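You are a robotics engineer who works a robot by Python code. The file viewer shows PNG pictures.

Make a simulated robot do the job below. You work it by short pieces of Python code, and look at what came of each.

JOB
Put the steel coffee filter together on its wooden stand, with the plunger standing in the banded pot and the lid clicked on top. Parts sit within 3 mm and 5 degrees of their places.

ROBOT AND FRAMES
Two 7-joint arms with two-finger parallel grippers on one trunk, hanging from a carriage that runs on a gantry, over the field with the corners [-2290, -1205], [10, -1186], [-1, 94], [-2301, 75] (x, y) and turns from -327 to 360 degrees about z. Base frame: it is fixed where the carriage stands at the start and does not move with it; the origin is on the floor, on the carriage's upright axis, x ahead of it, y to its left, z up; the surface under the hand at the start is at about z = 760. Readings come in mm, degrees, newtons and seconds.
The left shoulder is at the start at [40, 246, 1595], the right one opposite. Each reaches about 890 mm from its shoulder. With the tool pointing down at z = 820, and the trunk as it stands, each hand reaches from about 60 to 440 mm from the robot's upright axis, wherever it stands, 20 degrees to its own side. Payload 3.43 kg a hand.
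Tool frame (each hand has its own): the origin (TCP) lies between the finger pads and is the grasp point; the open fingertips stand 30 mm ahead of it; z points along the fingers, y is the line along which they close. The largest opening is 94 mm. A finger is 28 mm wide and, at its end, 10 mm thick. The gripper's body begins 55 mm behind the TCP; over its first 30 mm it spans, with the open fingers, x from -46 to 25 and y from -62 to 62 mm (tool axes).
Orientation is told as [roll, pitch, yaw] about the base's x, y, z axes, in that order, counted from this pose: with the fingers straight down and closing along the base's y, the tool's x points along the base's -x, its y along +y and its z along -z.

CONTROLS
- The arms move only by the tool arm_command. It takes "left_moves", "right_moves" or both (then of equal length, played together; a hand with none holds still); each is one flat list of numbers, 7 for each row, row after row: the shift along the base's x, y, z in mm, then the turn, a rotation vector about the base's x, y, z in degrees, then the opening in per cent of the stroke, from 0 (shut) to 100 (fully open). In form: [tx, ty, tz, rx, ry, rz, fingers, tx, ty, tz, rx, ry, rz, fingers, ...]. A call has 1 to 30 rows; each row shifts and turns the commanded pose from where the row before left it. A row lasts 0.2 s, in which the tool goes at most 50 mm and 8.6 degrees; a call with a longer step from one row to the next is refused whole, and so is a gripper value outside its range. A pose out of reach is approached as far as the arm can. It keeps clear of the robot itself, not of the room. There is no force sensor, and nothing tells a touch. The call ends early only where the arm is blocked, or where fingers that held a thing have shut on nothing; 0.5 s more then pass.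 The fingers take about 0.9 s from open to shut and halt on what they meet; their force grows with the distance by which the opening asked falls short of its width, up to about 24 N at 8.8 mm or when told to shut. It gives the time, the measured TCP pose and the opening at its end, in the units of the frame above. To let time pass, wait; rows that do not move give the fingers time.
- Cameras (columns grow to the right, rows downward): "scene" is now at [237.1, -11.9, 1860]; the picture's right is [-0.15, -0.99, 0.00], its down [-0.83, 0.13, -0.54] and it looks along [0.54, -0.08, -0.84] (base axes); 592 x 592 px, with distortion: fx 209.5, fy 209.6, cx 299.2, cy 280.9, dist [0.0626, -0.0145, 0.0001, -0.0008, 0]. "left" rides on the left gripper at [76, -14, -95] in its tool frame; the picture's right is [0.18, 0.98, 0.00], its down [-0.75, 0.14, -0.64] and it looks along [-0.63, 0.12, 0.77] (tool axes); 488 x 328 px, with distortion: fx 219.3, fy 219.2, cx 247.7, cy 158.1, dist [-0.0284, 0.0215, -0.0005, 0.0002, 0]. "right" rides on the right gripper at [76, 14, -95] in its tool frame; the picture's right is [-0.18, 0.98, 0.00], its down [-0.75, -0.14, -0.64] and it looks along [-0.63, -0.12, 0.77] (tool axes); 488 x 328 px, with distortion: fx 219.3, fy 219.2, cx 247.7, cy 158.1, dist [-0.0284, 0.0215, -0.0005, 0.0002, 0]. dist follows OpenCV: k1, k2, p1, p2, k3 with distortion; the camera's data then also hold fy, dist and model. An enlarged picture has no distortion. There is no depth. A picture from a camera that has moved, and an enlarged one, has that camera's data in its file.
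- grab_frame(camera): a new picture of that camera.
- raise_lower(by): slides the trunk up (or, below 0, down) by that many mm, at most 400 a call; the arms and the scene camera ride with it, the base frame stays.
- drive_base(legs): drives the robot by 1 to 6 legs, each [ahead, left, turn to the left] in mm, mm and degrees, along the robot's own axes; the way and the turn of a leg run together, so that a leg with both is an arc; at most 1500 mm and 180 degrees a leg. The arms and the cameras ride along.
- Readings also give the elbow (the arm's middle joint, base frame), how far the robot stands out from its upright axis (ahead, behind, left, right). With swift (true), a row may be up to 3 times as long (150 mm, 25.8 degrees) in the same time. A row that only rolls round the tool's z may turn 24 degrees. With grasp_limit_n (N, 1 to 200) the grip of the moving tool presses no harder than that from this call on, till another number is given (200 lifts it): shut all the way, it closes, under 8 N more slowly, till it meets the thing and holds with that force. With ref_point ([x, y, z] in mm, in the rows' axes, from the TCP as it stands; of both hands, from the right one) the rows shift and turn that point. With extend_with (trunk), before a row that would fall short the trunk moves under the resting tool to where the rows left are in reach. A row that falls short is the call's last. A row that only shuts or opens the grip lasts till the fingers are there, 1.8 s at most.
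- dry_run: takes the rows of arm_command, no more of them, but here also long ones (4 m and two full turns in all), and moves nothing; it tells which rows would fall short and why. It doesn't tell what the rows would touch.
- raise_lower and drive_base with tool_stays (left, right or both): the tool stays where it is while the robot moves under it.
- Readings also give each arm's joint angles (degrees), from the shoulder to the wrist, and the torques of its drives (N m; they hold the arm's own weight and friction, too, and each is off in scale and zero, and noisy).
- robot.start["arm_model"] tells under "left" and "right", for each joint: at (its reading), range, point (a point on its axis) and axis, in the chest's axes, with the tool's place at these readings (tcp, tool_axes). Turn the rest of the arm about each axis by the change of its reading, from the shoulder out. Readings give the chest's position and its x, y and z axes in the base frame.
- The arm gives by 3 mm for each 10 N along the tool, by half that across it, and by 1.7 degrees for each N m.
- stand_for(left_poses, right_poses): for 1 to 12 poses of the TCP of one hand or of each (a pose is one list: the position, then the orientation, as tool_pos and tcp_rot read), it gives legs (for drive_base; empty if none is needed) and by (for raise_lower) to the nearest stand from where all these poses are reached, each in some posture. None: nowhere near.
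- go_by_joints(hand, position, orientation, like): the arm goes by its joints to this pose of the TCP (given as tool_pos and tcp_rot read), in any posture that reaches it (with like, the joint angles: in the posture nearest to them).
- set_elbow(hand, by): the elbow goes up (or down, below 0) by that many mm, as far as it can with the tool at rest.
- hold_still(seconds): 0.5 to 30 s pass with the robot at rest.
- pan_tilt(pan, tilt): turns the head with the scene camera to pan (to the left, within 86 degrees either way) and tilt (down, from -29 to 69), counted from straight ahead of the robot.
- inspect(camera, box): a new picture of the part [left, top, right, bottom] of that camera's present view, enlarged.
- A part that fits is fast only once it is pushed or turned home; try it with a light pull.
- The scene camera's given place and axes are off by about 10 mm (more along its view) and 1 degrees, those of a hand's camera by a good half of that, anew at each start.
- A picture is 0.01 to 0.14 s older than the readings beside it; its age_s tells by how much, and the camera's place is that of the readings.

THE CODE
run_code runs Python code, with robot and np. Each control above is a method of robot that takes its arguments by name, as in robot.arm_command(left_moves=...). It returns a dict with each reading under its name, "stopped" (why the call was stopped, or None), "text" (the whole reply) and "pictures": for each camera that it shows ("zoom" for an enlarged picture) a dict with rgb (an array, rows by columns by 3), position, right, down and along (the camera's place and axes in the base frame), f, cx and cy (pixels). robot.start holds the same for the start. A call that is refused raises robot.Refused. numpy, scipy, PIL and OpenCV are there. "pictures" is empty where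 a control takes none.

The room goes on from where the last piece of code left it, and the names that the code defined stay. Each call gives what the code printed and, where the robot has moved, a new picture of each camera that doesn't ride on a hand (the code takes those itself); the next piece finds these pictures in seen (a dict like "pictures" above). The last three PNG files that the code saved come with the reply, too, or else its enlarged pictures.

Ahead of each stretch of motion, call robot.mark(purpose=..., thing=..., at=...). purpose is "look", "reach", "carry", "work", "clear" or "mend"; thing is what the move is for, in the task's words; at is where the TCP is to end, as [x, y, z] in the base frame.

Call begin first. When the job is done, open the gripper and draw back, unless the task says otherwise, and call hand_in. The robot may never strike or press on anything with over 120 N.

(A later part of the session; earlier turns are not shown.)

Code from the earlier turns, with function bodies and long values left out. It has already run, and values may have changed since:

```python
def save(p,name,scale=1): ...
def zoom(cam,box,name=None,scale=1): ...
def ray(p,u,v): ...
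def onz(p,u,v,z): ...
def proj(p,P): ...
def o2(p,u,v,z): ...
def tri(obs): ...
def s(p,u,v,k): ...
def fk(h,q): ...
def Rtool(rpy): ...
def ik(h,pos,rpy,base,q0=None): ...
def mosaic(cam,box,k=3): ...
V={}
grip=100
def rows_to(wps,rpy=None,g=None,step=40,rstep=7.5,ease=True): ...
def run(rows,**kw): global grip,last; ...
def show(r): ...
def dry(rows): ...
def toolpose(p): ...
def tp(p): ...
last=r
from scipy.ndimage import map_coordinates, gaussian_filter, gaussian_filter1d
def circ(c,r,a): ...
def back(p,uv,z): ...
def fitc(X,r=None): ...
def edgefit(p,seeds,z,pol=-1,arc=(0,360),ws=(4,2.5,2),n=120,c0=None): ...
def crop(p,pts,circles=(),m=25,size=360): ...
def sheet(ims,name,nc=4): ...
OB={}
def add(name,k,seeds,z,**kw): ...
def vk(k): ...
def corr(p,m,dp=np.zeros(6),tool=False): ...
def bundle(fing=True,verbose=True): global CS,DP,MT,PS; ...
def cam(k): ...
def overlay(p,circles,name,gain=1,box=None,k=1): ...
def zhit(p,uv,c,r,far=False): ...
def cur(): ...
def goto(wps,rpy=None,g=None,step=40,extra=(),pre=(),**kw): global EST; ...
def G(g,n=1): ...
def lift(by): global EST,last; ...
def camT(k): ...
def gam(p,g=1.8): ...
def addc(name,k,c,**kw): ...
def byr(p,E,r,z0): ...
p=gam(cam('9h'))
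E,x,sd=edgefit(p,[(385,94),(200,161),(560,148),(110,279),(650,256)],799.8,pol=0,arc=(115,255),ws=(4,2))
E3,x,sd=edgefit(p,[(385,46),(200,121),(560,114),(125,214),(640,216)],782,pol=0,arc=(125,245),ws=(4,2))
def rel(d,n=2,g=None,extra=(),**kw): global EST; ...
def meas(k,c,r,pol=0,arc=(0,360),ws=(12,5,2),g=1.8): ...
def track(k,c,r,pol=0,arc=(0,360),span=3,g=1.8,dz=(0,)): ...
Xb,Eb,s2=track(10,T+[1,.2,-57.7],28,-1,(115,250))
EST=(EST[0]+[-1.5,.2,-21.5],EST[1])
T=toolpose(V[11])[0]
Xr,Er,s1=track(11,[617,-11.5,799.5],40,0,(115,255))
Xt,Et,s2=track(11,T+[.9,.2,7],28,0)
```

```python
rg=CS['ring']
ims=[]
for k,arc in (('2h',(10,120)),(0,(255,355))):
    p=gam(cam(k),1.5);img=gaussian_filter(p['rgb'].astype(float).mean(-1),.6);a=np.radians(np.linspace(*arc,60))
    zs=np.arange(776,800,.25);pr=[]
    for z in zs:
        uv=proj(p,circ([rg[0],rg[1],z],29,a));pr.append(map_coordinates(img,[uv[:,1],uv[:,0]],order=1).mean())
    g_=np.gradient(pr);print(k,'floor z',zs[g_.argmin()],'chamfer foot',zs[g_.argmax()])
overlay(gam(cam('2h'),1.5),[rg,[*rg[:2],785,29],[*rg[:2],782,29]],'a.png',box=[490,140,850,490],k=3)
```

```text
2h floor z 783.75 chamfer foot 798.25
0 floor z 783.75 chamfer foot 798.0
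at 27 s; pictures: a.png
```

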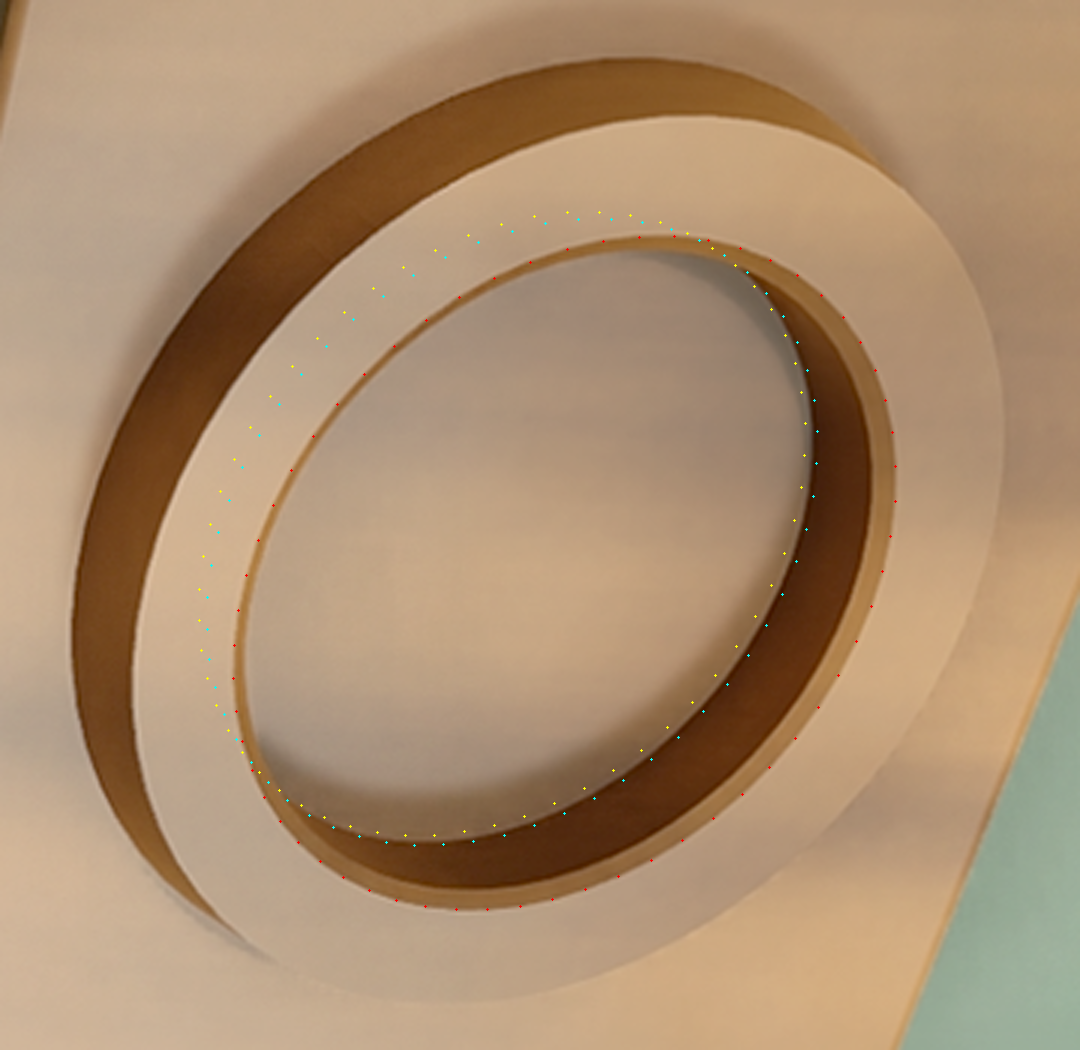

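```python
print('packet top corner',tri([(cam(0),574,535),(cam(3),1236,238)]),'foot',onz(cam(0),604,438,765))
robot.mark(purpose='clear',thing='plain steel pot',at=[617,-11,895])
EST=([615.3,-12.3,838.7],[0,0,0])
rows=rows_to([[616,-12,892]],g=84,step=30)
run([[0,0,2,0,0,0,84]]+G(84)+[[0.3,0.2,12,0,0,0,84],[.4,.1,22,0,0,0,84],[0,0,20,0,0,0,84]]);EST=([616,-12,894.7],[0,0,0])
robot.mark(purpose='reach',thing='banded pot',at=[775.5,128.4,826])
V[12]=mosaic('left',[200,50,300,160],6)
goto([[640,10,902],[745,105,900],[773,128,884]],step=38)
V[13]=mosaic('left',[60,0,440,215],3);save(V[13],'a.png');print(tp(V[13]))
X,E,sd=track(12,[616.5,-12,849.8],28,0);print('plain on stand',X,sd,len(E))
X,E,sd=track(13,[775.5,128.4,836],28,-1);print('banded',X,sd,len(E))
```

```text
packet top corner (array([782.8, 194.9, 874.4]), array([0.1, 0.1])) foot [778.6 198.5 765. ]
t 29.2 pos [615.5, -12.8, 894.4] rot [0.1, 0.0, 0.0] gap 78.8 chest z 1368.1 stopped None
   q [-1.2, -1.0, 55.6, 105.3, 1.9, -103.8, 9.7] tau [5.0, 7.78, -0.58, 4.8, -0.04, -0.08, 0.09] elbow [263.7, 56.9, 1028.1]
    ["left joints allow a turn about the tool's z of: [0.0, -200.0]"]
t 31.5 pos [773.9, 128.4, 882.0] rot [0.0, 0.1, 0.0] gap 78.8 chest z 1369.2 stopped None
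   q [7.2, 25.0, 76.5, 68.1, -17.6, -94.3, 6.9] tau [3.55, 17.65, -1.41, 5.37, 0.14, 0.0, 0.11] elbow [415.4, 83.3, 1077.0]
    ["left joints allow a turn about the tool's z of: [310.0, -330.0]"]
(array([774.1, 127.1, 881.5]), [-0.02, 0.14, 0.03])
plain on stand [615.8 -11.6 849.5] 0.017654704731440422 120
banded [775.4 128.5 834.9] 0.03111784167248141 120
at 32 s; pictures: scene, a.png
```

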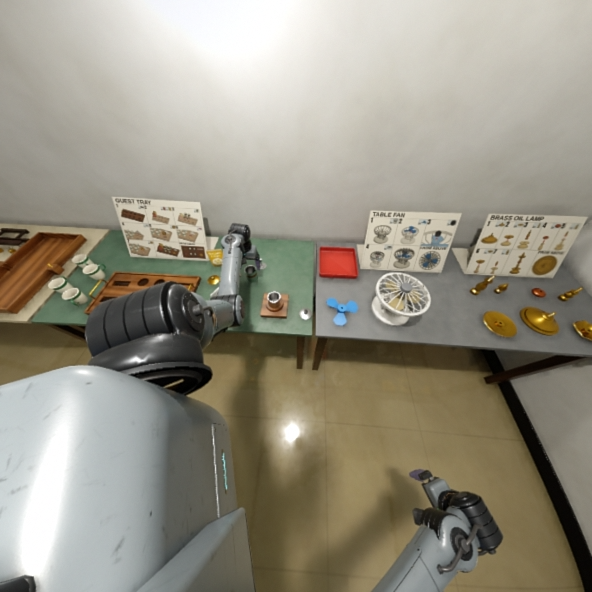

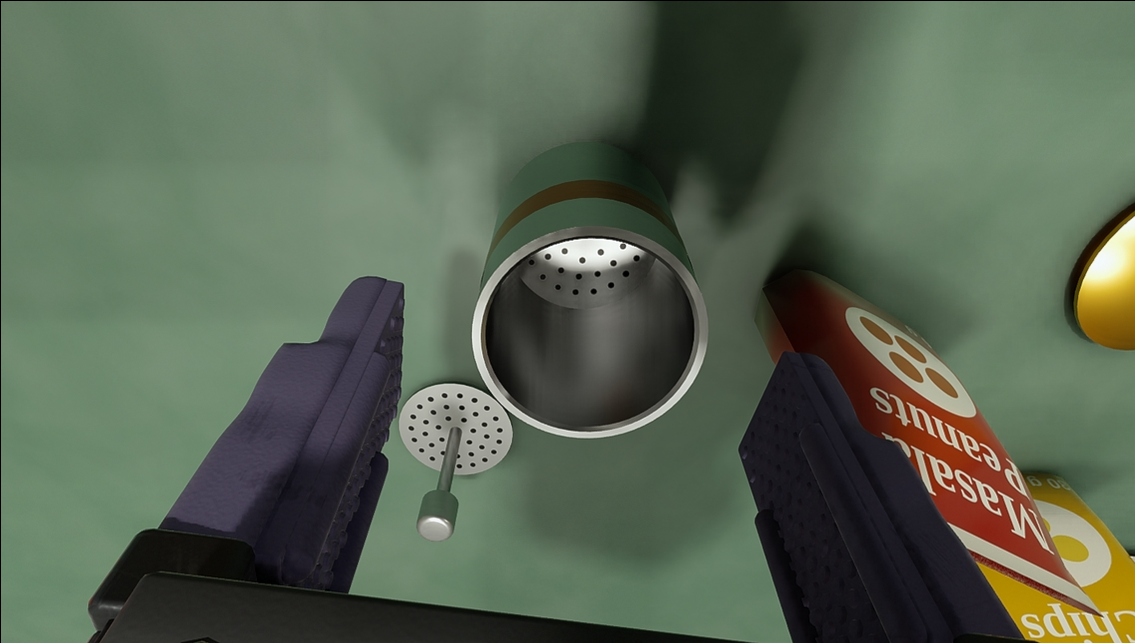

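```python
V['13h']=mosaic('left',[185,35,305,190],6)
q=camT(13)
def onx(p,uv,x):
    o,d=ray(p,*uv);return o+d*(x-o[0])/d[0]
for uv in [(403,283),(375,277),(350,285),(318,342),(283,344),(250,405),(162,527),(137,530),(375,350),(388,360)]: print(uv,onx(q,uv,-14)+[0,39.4,0])
X=tri([(cam(0),670,567),(cam(3),1320,303)]);print('packet far corner',X,proj(cam(13),X[0]))
print('knob top',tri([(cam(13),434,528),(cam(6),990,370),(cam('3h'),623,599)]))
X,E,sd=track('13h',[865,94.2,760.5],23,-1);print('disc',X,sd)
print('floor',zhit(cam(13),(590,309),[775.4,128.5],25,True),'step',zhit(cam(13),(590,141),[775.4,128.5],28))
save(gam(V['13h'],1.4),'a.png',1.3);save(V['6h'],'b.png',2)
```

```text
(403, 283) [-14.   -0.4 -29.6]
(375, 277) [-14.   -5.9 -30.1]
(350, 285) [-14.   -9.4 -24.9]
(318, 342) [-14.   -9.1  -3.2]
(283, 344) [-14.  -13.9  -0.9]
(250, 405) [-14. -13.  16.]
(162, 527) [-14.  -13.8  40.3]
(137, 530) [-14.  -16.   41.2]
(375, 350) [-14.   -0.   -3.6]
(388, 360) [-14.    2.6  -1.2]
packet far corner (array([806.7, 266. , 871. ]), array([0.9, 0.9])) [[1102.4  615.7]]
knob top (array([864.8,  94.6, 816.5]), array([0.9, 0.2, 0.7]))
disc [864.8  94.3 760. ] 0.0341977885992129
floor 765.5 step 764.8
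at 32 s; pictures: a.png, b.png
```

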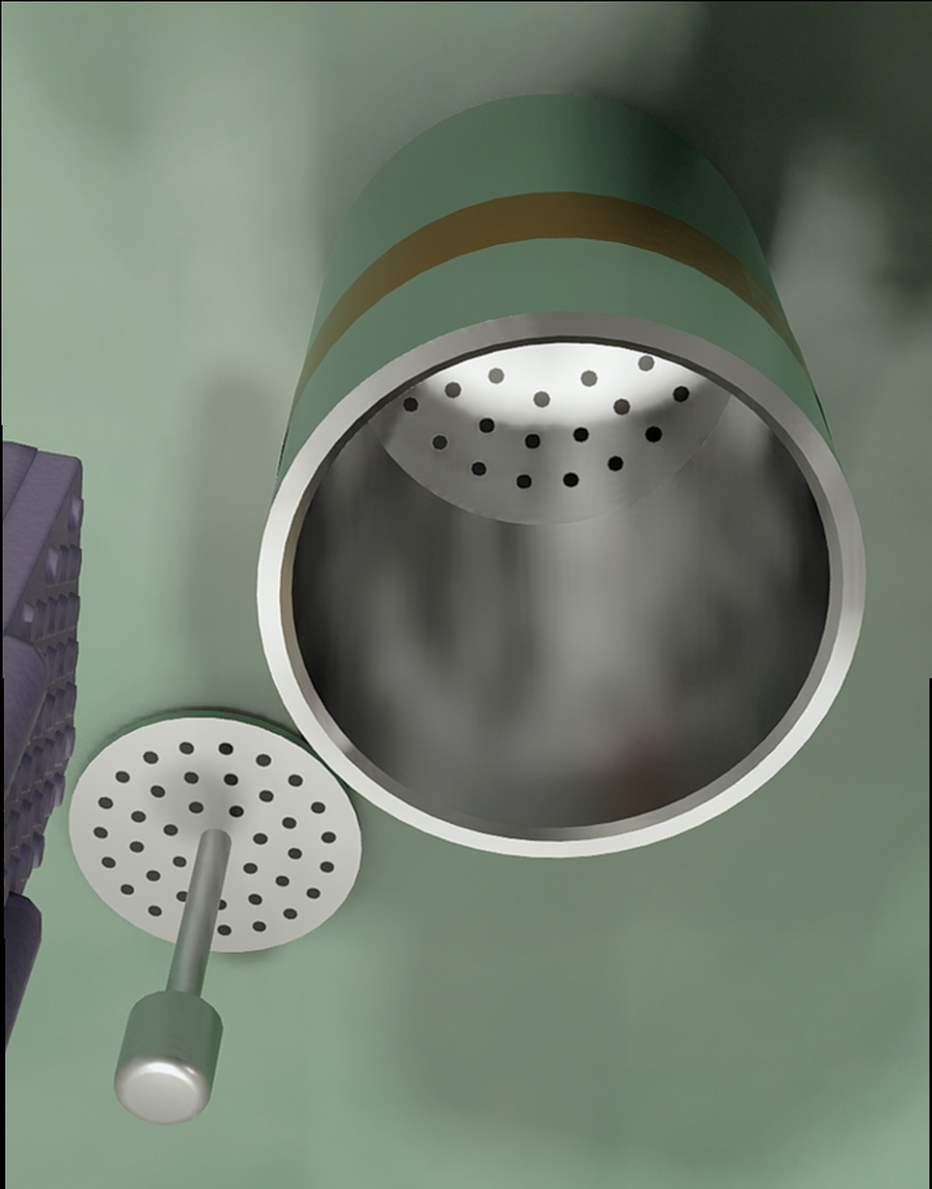

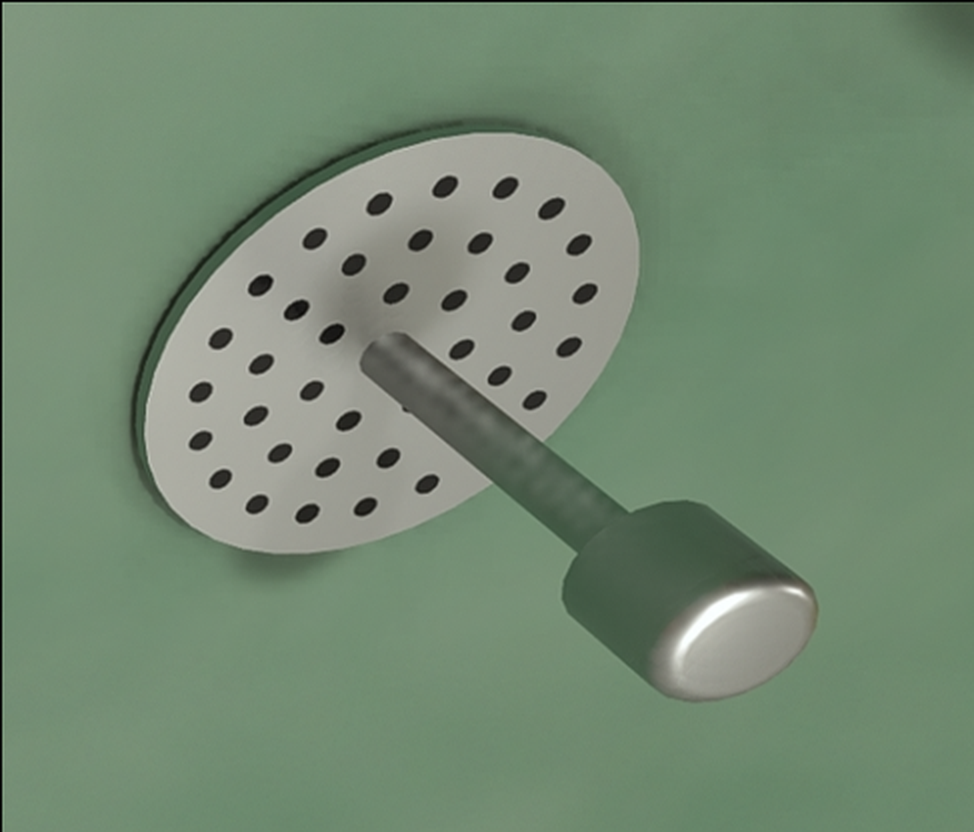

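```python
EST=([774,127.5,881.7],[0,0,0])
goto([[775.4,128.5,862],[775.4,128.5,826]],g=79,step=22)
V[14]=mosaic('left',[100,40,400,230],3);save(V[14],'a.png');T=toolpose(V[14])[0];print(tp(V[14]))
X,E,sd=track(14,[775.4,128.5,835],28,0);print('banded',X,sd,len(E),X-T)
```

```text
t 32.7 pos [773.8, 129.1, 829.9] rot [0.1, 0.1, 0.0] gap 74.1 chest z 1369.2 stopped None
   q [5.8, 26.7, 74.3, 57.6, -15.8, -84.8, 6.8] tau [3.34, 17.14, -0.49, 4.82, 0.15, -0.02, 0.05] elbow [421.6, 91.9, 1079.3]
    ["left joints allow a turn about the tool's z of: [300.0, -300.0]"]
(array([775.1, 128. , 828.8]), [-0.14, 0.08, 0.12])
banded [775.3 128.5 835.8] 0.04156768202330384 111 [0.1 0.5 7.1]
at 33 s; pictures: scene, a.png
```

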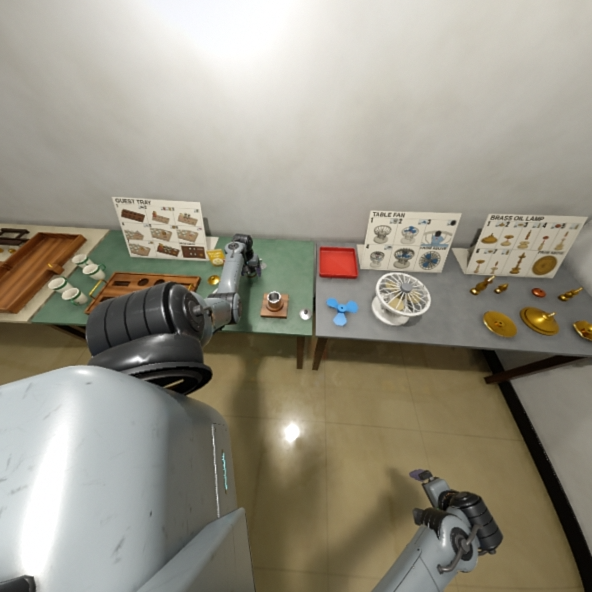

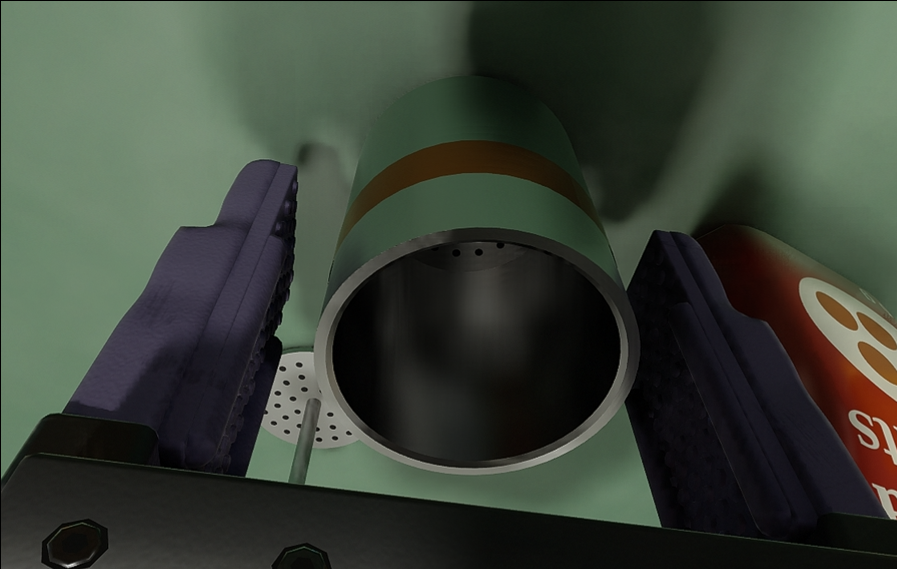

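```python
run(G(0))
EST=([775,128.4,827.5],[0,0,0])
wp=[[774,126,870],[755,110,915],[715,75,936],[616.3,-11.8,936]]
r=robot.dry_run(left_moves=[float(x) for row in rows_to(wp,step=32) for x in row]);print(r['text'])
if 50<last['left_finger_gap']<58 and 'every row is in reach' in r['text']:
    robot.mark(purpose='carry',thing='banded pot',at=[616.5,-11.8,914])
    goto(wp,step=32)
V[15]=mosaic('left',[180,25,330,205],6);save(gam(V[15],1.4),'a.png');print(tp(V[15]))
```

```text
t 33.9 pos [773.7, 129.1, 829.7] rot [0.0, 0.1, 0.0] gap 55.3 chest z 1369.2 stopped None
   q [5.8, 26.7, 74.3, 57.6, -15.8, -84.8, 6.8] tau [4.01, 16.49, -0.39, 5.06, 0.03, -0.02, 0.11] elbow [421.6, 91.9, 1079.3]
    ["left joints allow a turn about the tool's z of: [300.0, -300.0]"]
every row is in reach
t 38.5 pos [612.2, -11.9, 933.7] rot [0.2, 0.3, -0.1] gap 55.3 chest z 1369.7 stopped None
   q [80.3, 7.7, 114.2, 105.3, 70.2, -14.9, -135.3] tau [10.9, 0.37, -10.31, -0.09, 0.19, 0.11, 0.02] elbow [437.3, -211.0, 1300.9]
    ["left joints allow a turn about the tool's z of: [40.0, -340.0]"]
(array([612.8, -11.2, 934.9]), [0.23, 0.23, 0.06])
at 39 s; pictures: scene, a.png
```

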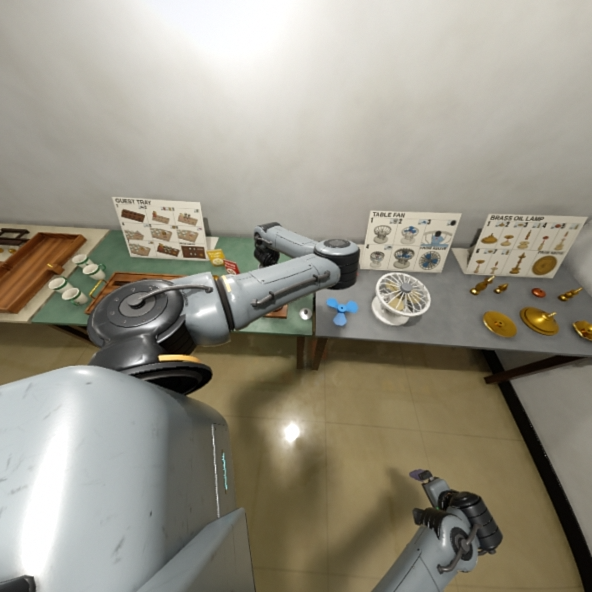

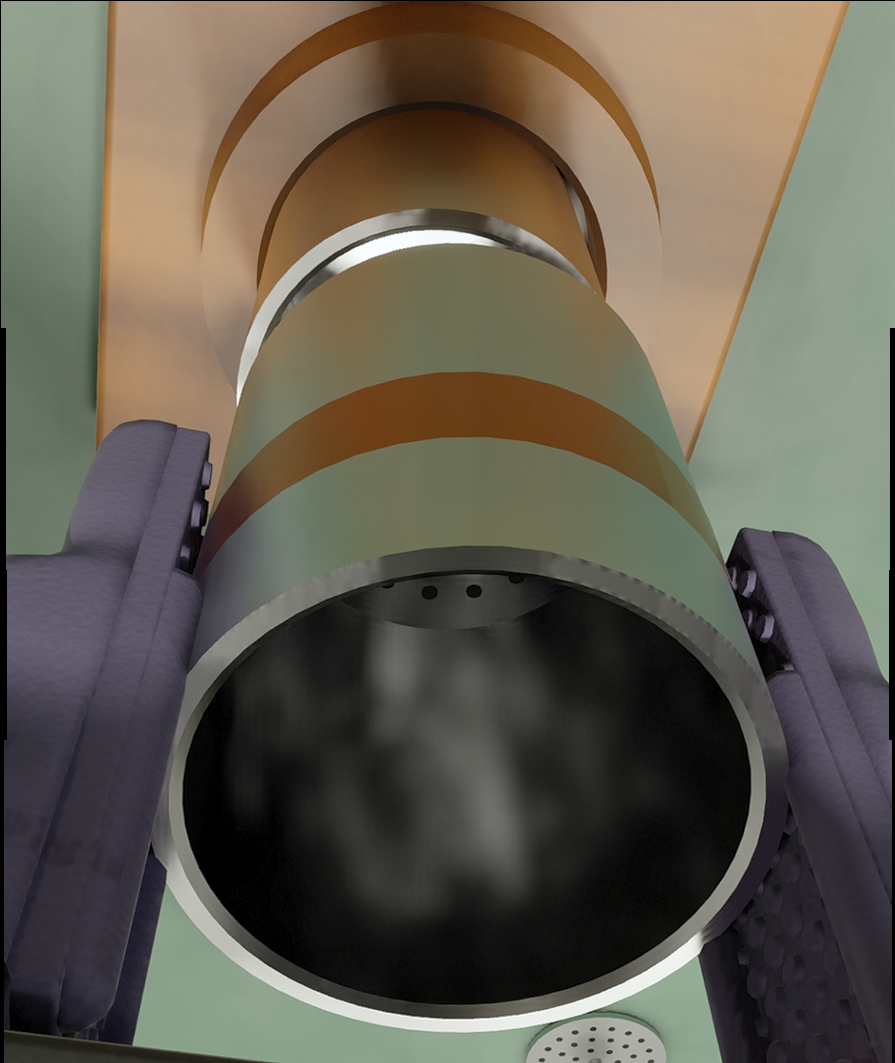

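```python
T=toolpose(V[15])[0]
Xr,Er,s0=track(15,[617,-11.5,799.5],40,0,(115,255))
Xp,Ep,s1=track(15,[616.3,-11.8,849.7],28,0,(140,280))
Xt,Et,s2=track(15,T+[.7,.2,7],28,0)
Xb,Eb,s3=track(15,Xt+[0,0,-70],28,0,(120,250),span=2)
print('ring',Xr,s0,len(Er));print('plain rim',Xp,s1,len(Ep));print('band rim',Xt,s2,len(Et));print('band step',Xb,s3,len(Eb))
print('plain rim at ring+50',fitc(back(cam(15),Ep,Xr[2]+50.1),28)[0],'step at rim-70',fitc(back(cam(15),Eb,Xt[2]-70),28)[0])
overlay(gam(cam(15),1.4),[[*Xr,40],[*Xp,28],[*Xt,28],[*Xb,28]],'a.png',box=[150,0,800,620],k=2)
```

```text
ring [616.8 -11.2 799.8] 0.026233297359351215 118
plain rim [616.6 -12.1 849.4] 0.026863854587339565 118
band rim [613.6 -11.  942.2] 0.05236471556178676 102
band step [611.8 -12.4 874.4] 0.11547068865904135 80
plain rim at ring+50 [616.4 -12.1  28. ] step at rim-70 [612.3 -12.1  28. ]
at 39 s; pictures: a.png
```

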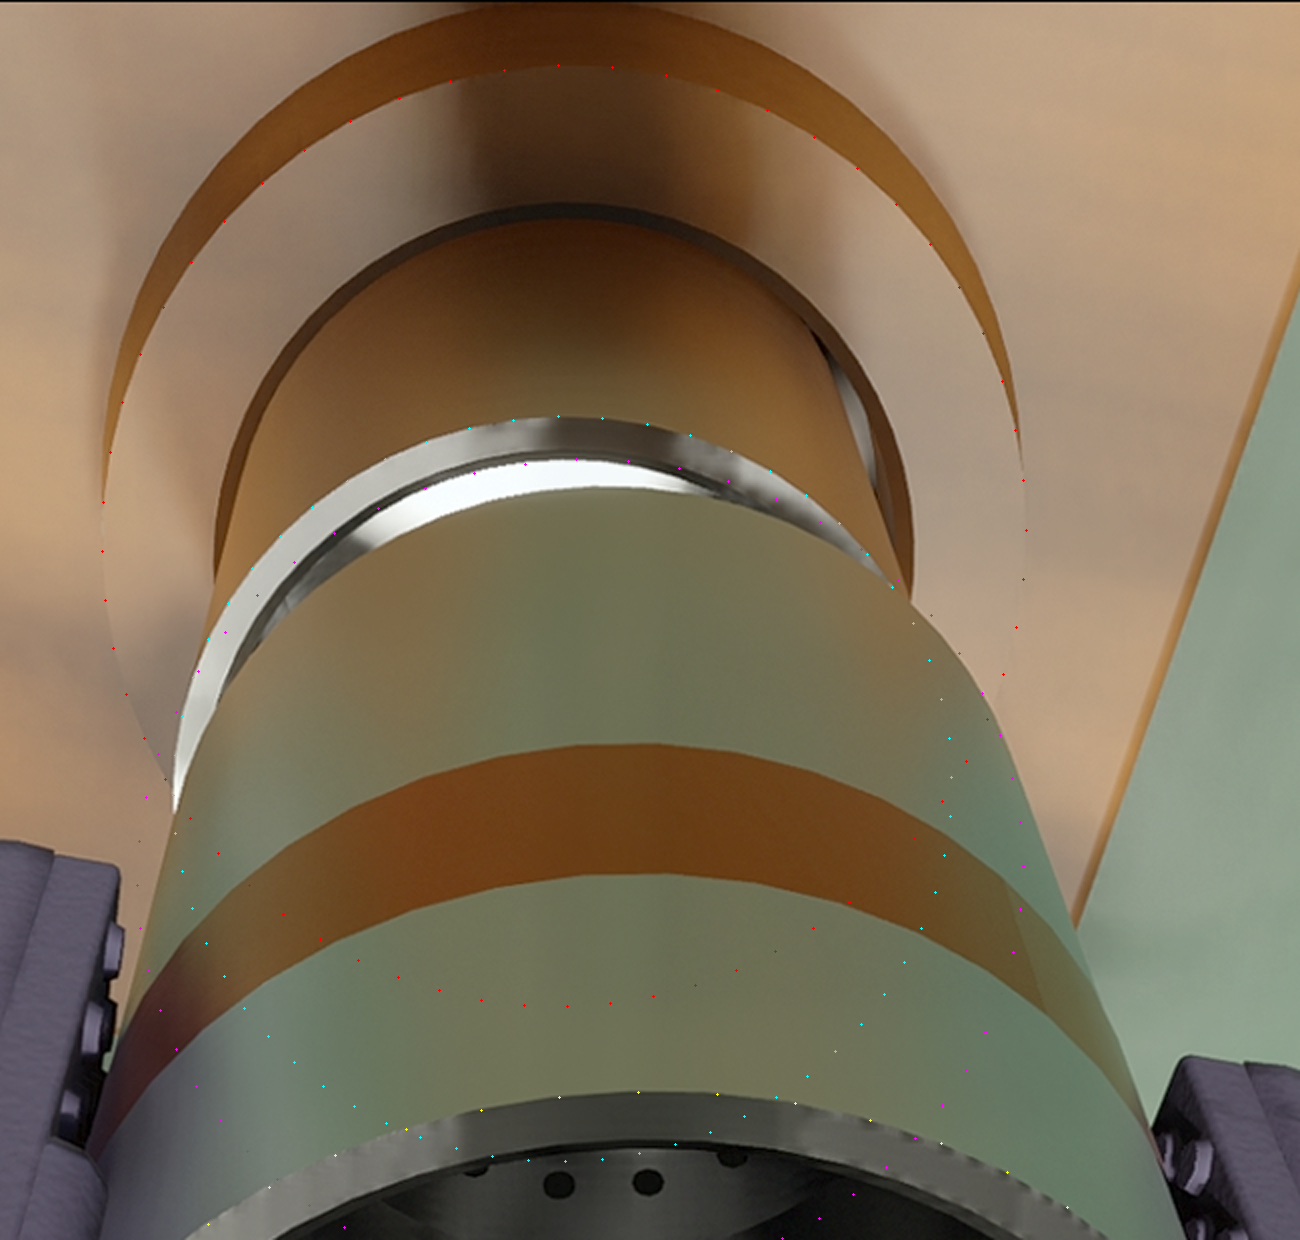

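```python
p=gam(cam(15))
sd_=[(150+u/2,v/2) for u,v in [(600,487),(380,548),(260,648),(800,538),(940,632),(985,695)]]
Eb,x,s3=edgefit(p,sd_,872,pol=0,arc=(115,250),ws=(3,2));Xb=byr(p,Eb,28,872);print(Xb,s3,len(Eb),fitc(back(p,Eb,Xt[2]-70),28)[0])
Eb15=Eb
print('offset',Xp-Xb)
sheet([crop(p,Eb,size=700)],'a.png',1)
```

```text
[613.6 -10.8 872.3] 0.029017429153602607 105 [613.6 -10.8  28. ]
offset [  3.   -1.3 -22.9]
at 39 s; pictures: a.png
```

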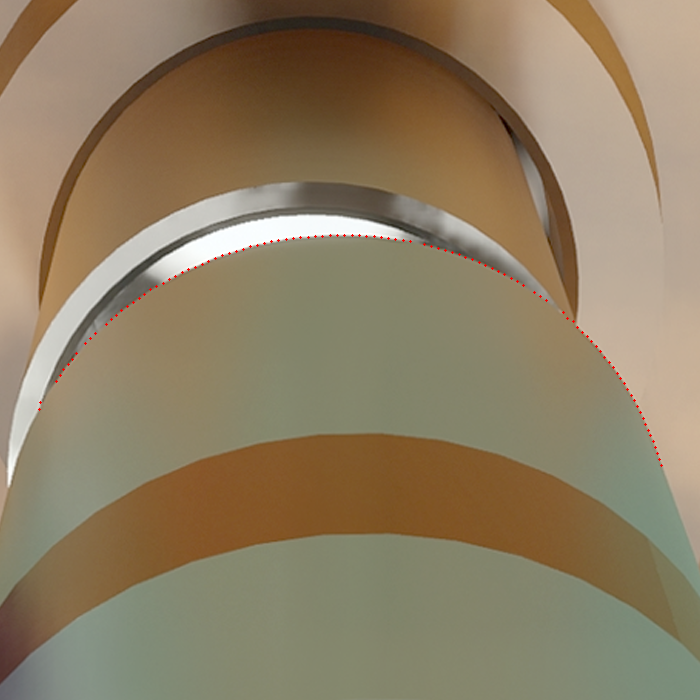

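```python
offP=np.array([616.5,-12.1,849.8])-Xr
def inhand(k,X):
    t,R=toolpose(V[k]);return R.T@(X-t)
def held(k,h):
    t,R=toolpose(V[k]);return t+R@h
hb=inhand(15,Xb);ht=inhand(15,Xt)
rel([2.9,-1.3,-11],3)
V[16]=mosaic('left',[180,20,330,205],6)
Xr,Er,s0=track(16,[617,-11.5,799.5],40,0,(115,255));Xt,Et,s2=meas(16,held(16,ht),28,0,ws=(4,2))
print('ring',Xr,s0,len(Er),'rim',Xt-held(16,ht),'offset',Xr+offP-held(16,hb))
overlay(gam(cam(16),1.4),[[*Xr,40],[*(Xr+offP),28],[*held(16,hb),28]],'a.png',box=[150,0,800,620],k=1.6)
```

```text
t 39.6 pos [617.9, -13.2, 924.0] rot [0.2, 0.4, -0.1] gap 55.3 chest z 1369.7 stopped None
   q [79.3, 8.3, 115.1, 103.0, 69.4, -15.2, -133.8] tau [11.35, 0.5, -10.32, 0.67, 0.02, -0.01, 0.03] elbow [437.4, -210.6, 1295.7]
    ["left joints allow a turn about the tool's z of: [40.0, -330.0]"]
ring [617.2 -11.2 799. ] 0.0351178716992407 113 rim [-0.  -0.   0.1] offset [ -1.8  -0.  -12.8]
at 40 s; pictures: scene, a.png
```

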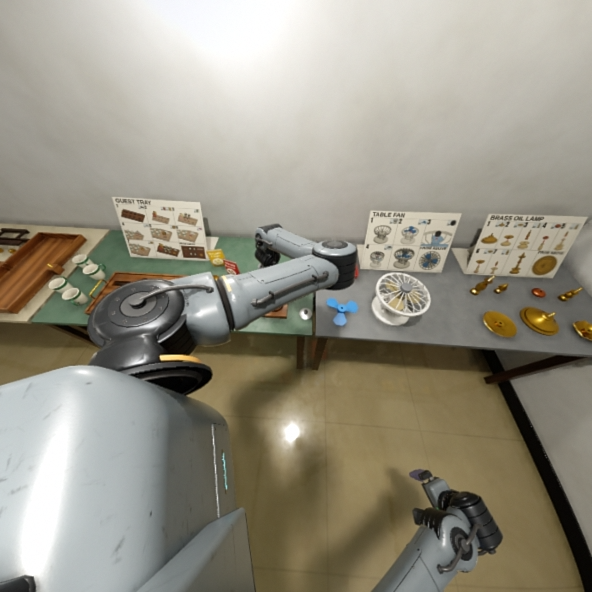

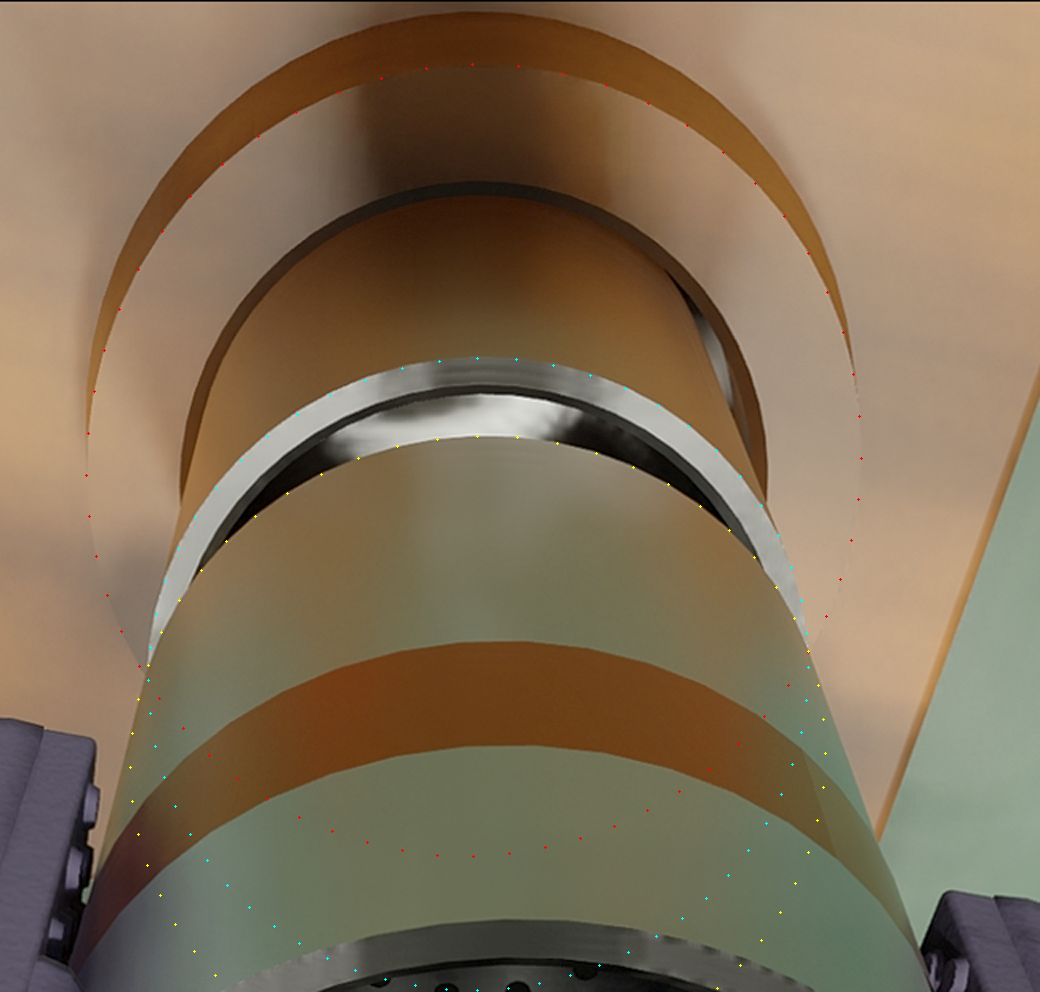

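```python
rows=[[-1.4,0,-2,0,0,0,0]]+[[0,0,-3.6,0,0,0,0]]*4
run(rows);EST=(EST[0]+np.array(rows)[:,:3].sum(0),EST[1])
V[17]=mosaic('left',[180,20,330,205],6)
Xr,Er,s0=track(17,[617,-11.5,799.5],40,0,(115,255));Xt,Et,s2=meas(17,held(17,ht),28,0,ws=(6,3,2))
print('ring',Xr,s0,len(Er),'slip',Xt-held(17,ht),'offset',Xr+offP-held(17,hb),'rim-ring',Xt-Xr)
overlay(gam(cam(17),1.4),[[*Xr,40],[*(Xr+offP),28],[*Xt,28]],'a.png')
```

```text
t 40.9 pos [616.2, -13.4, 911.8] rot [0.2, 0.6, 0.0] gap 55.3 chest z 1369.5 stopped None
   q [77.9, 8.6, 116.3, 101.3, 68.5, -15.9, -132.4] tau [9.99, 0.11, -7.9, -1.12, -0.95, -0.54, 0.02] elbow [439.0, -205.3, 1287.6]
    ["left joints allow a turn about the tool's z of: [40.0, -330.0]"]
ring [616.8 -12.2 800. ] 0.026886694868197565 117 slip [ 0.2  0.  -0.2] offset [-1.3  1.  -0.3] rim-ring [  1.5  -1.9 120. ]
at 41 s; pictures: scene, a.png
```

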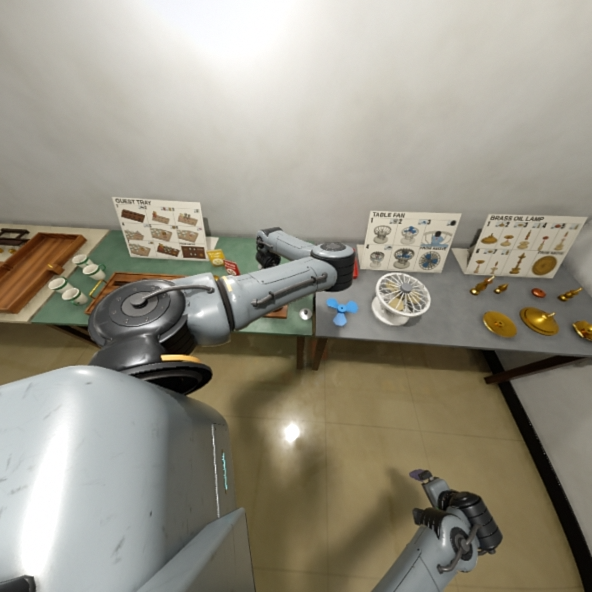

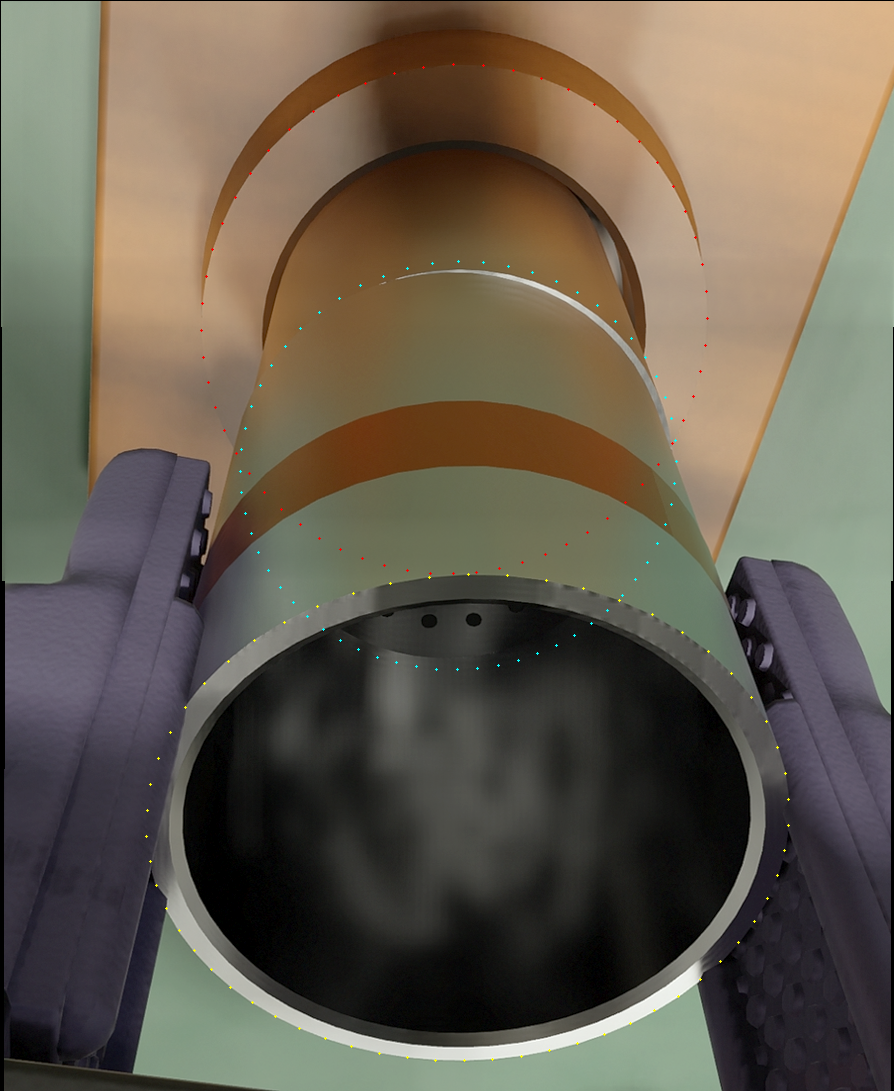

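```python
rel([-1.3,1.7,3.2],2)
V[18]=mosaic('left',[180,20,330,205],6)
Xr,Er,s0=track(18,[617,-11.5,799.5],40,0,(115,255));Xt,Et,s2=meas(18,held(18,ht),28,0,ws=(6,3,2))
print('ring',Xr,s0,len(Er),'slip',Xt-held(18,ht),'step-ring',held(18,hb)-Xr,'rim-ring',Xt-Xr,tp(V[18]))
overlay(gam(cam(18),1.4),[[*Xr,40],[*(Xr+[0,0,50]),28],[*(Xr+[0,0,120]),28]],'a.png')
```

```text
t 42.2 pos [615.6, -9.2, 911.5] rot [0.2, 0.2, 0.1] gap 55.3 chest z 1369.3 stopped None
   q [77.8, 8.5, 116.3, 102.1, 68.5, -16.6, -133.1] tau [10.47, 1.61, -9.96, 0.26, 0.1, 0.05, 0.1] elbow [437.5, -204.6, 1286.3]
    ["left joints allow a turn about the tool's z of: [40.0, -330.0]"]
ring [617.  -11.7 799.9] 0.02929849007212693 118 slip [ 0. -0.  0.] step-ring [-0.8  1.6 50.3] rim-ring [ -0.9   1.5 120.2] (array([615.4, -10.4, 912.7]), [0.04, 0.14, 0.04])
at 42 s; pictures: scene, a.png
```

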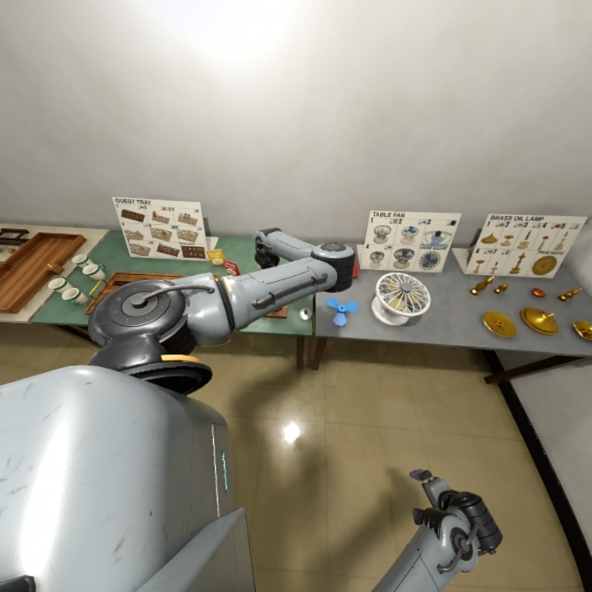

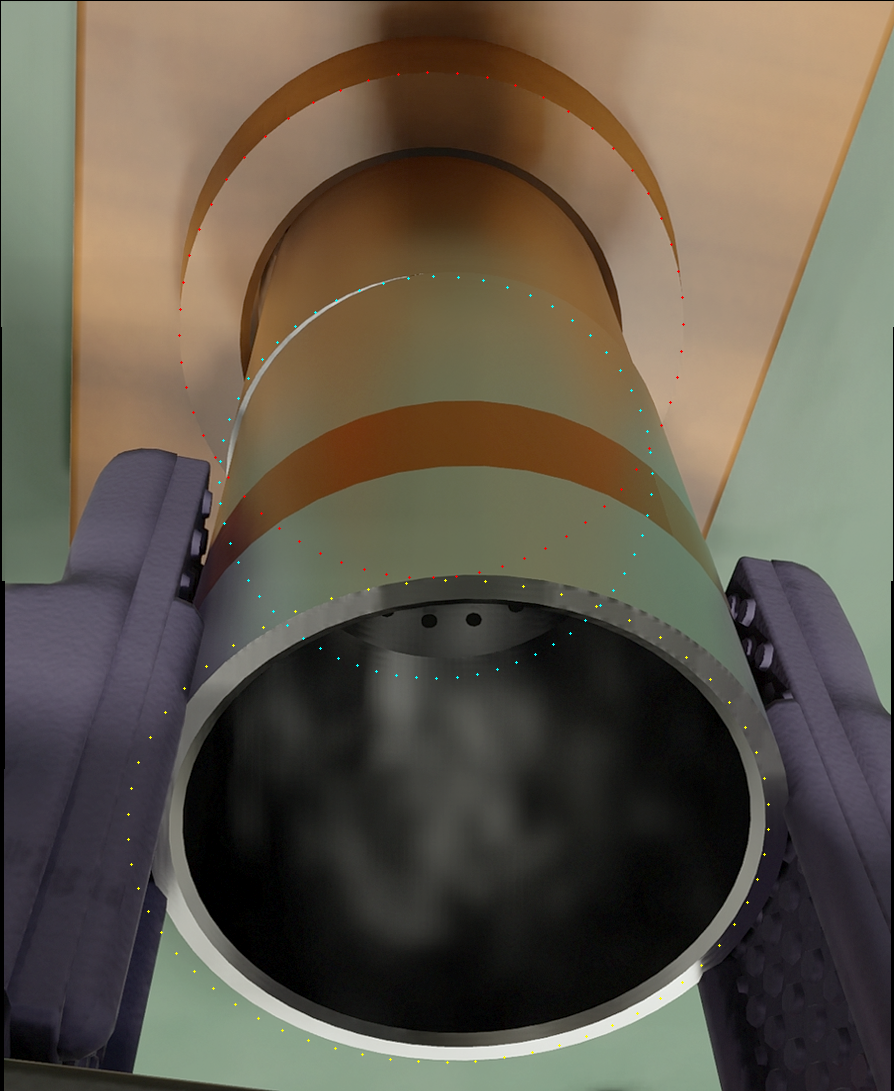

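```python
robot.mark(purpose='clear',thing='banded pot',at=[616,-11.5,968])
rows=[[0.6,-1.1,0,0,0,0,0]]+G(80)+[[0,0,12,0,0,0,80],[0,0,24,0,0,0,80],[0,0,20,0,0,0,80]]
run(rows)
V[19]=mosaic('left',[180,0,330,165],6);T=toolpose(V[19])[0]
Xr,Er,s0=track(19,[617,-11.5,799.5],40,0,(115,255));Xt,Et,s2=track(19,Xr+[0,0,120],28,0)
print('ring',Xr,s0,len(Er),'rim-ring',Xt-Xr,s2,len(Et),tp(V[19]))
overlay(gam(cam(19),1.4),[[*Xr,40],[*Xt,28]],'a.png')
EST=(T,[0,0,0])
wp=[[650,3,974],[700,24,968],[850,88,920],[864.5,94.3,905]]
dry(rows_to(wp,g=42,step=38))
```

```text
t 44.1 pos [615.4, -12.6, 967.1] rot [0.2, 0.2, 0.1] gap 75.2 chest z 1369.4 stopped None
   q [86.3, 8.5, 112.7, 109.0, 70.1, -10.3, -139.2] tau [10.61, -1.15, -10.81, -0.81, 0.12, -0.08, 0.1] elbow [440.9, -213.1, 1335.2]
    ["left joints allow a turn about the tool's z of: [30.0, -350.0]"]
ring [616.5 -11.2 799.1] 0.030573695917843396 120 rim-ring [  0.1   0.7 120.1] 0.024317997997420335 120 (array([615.3, -12.2, 967.9]), [0.1, 0.17, -0.02])
left hand would fall short: row 8, 9 (row 8: joint 3 at its end (1 is at the shoulder); short by 6.0 mm and 0.0 degrees; another posture of the arm reaches the last pose; with extend_with the robot looks for a place from which the rows are in reach)
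at 44 s; pictures: scene, a.png
```

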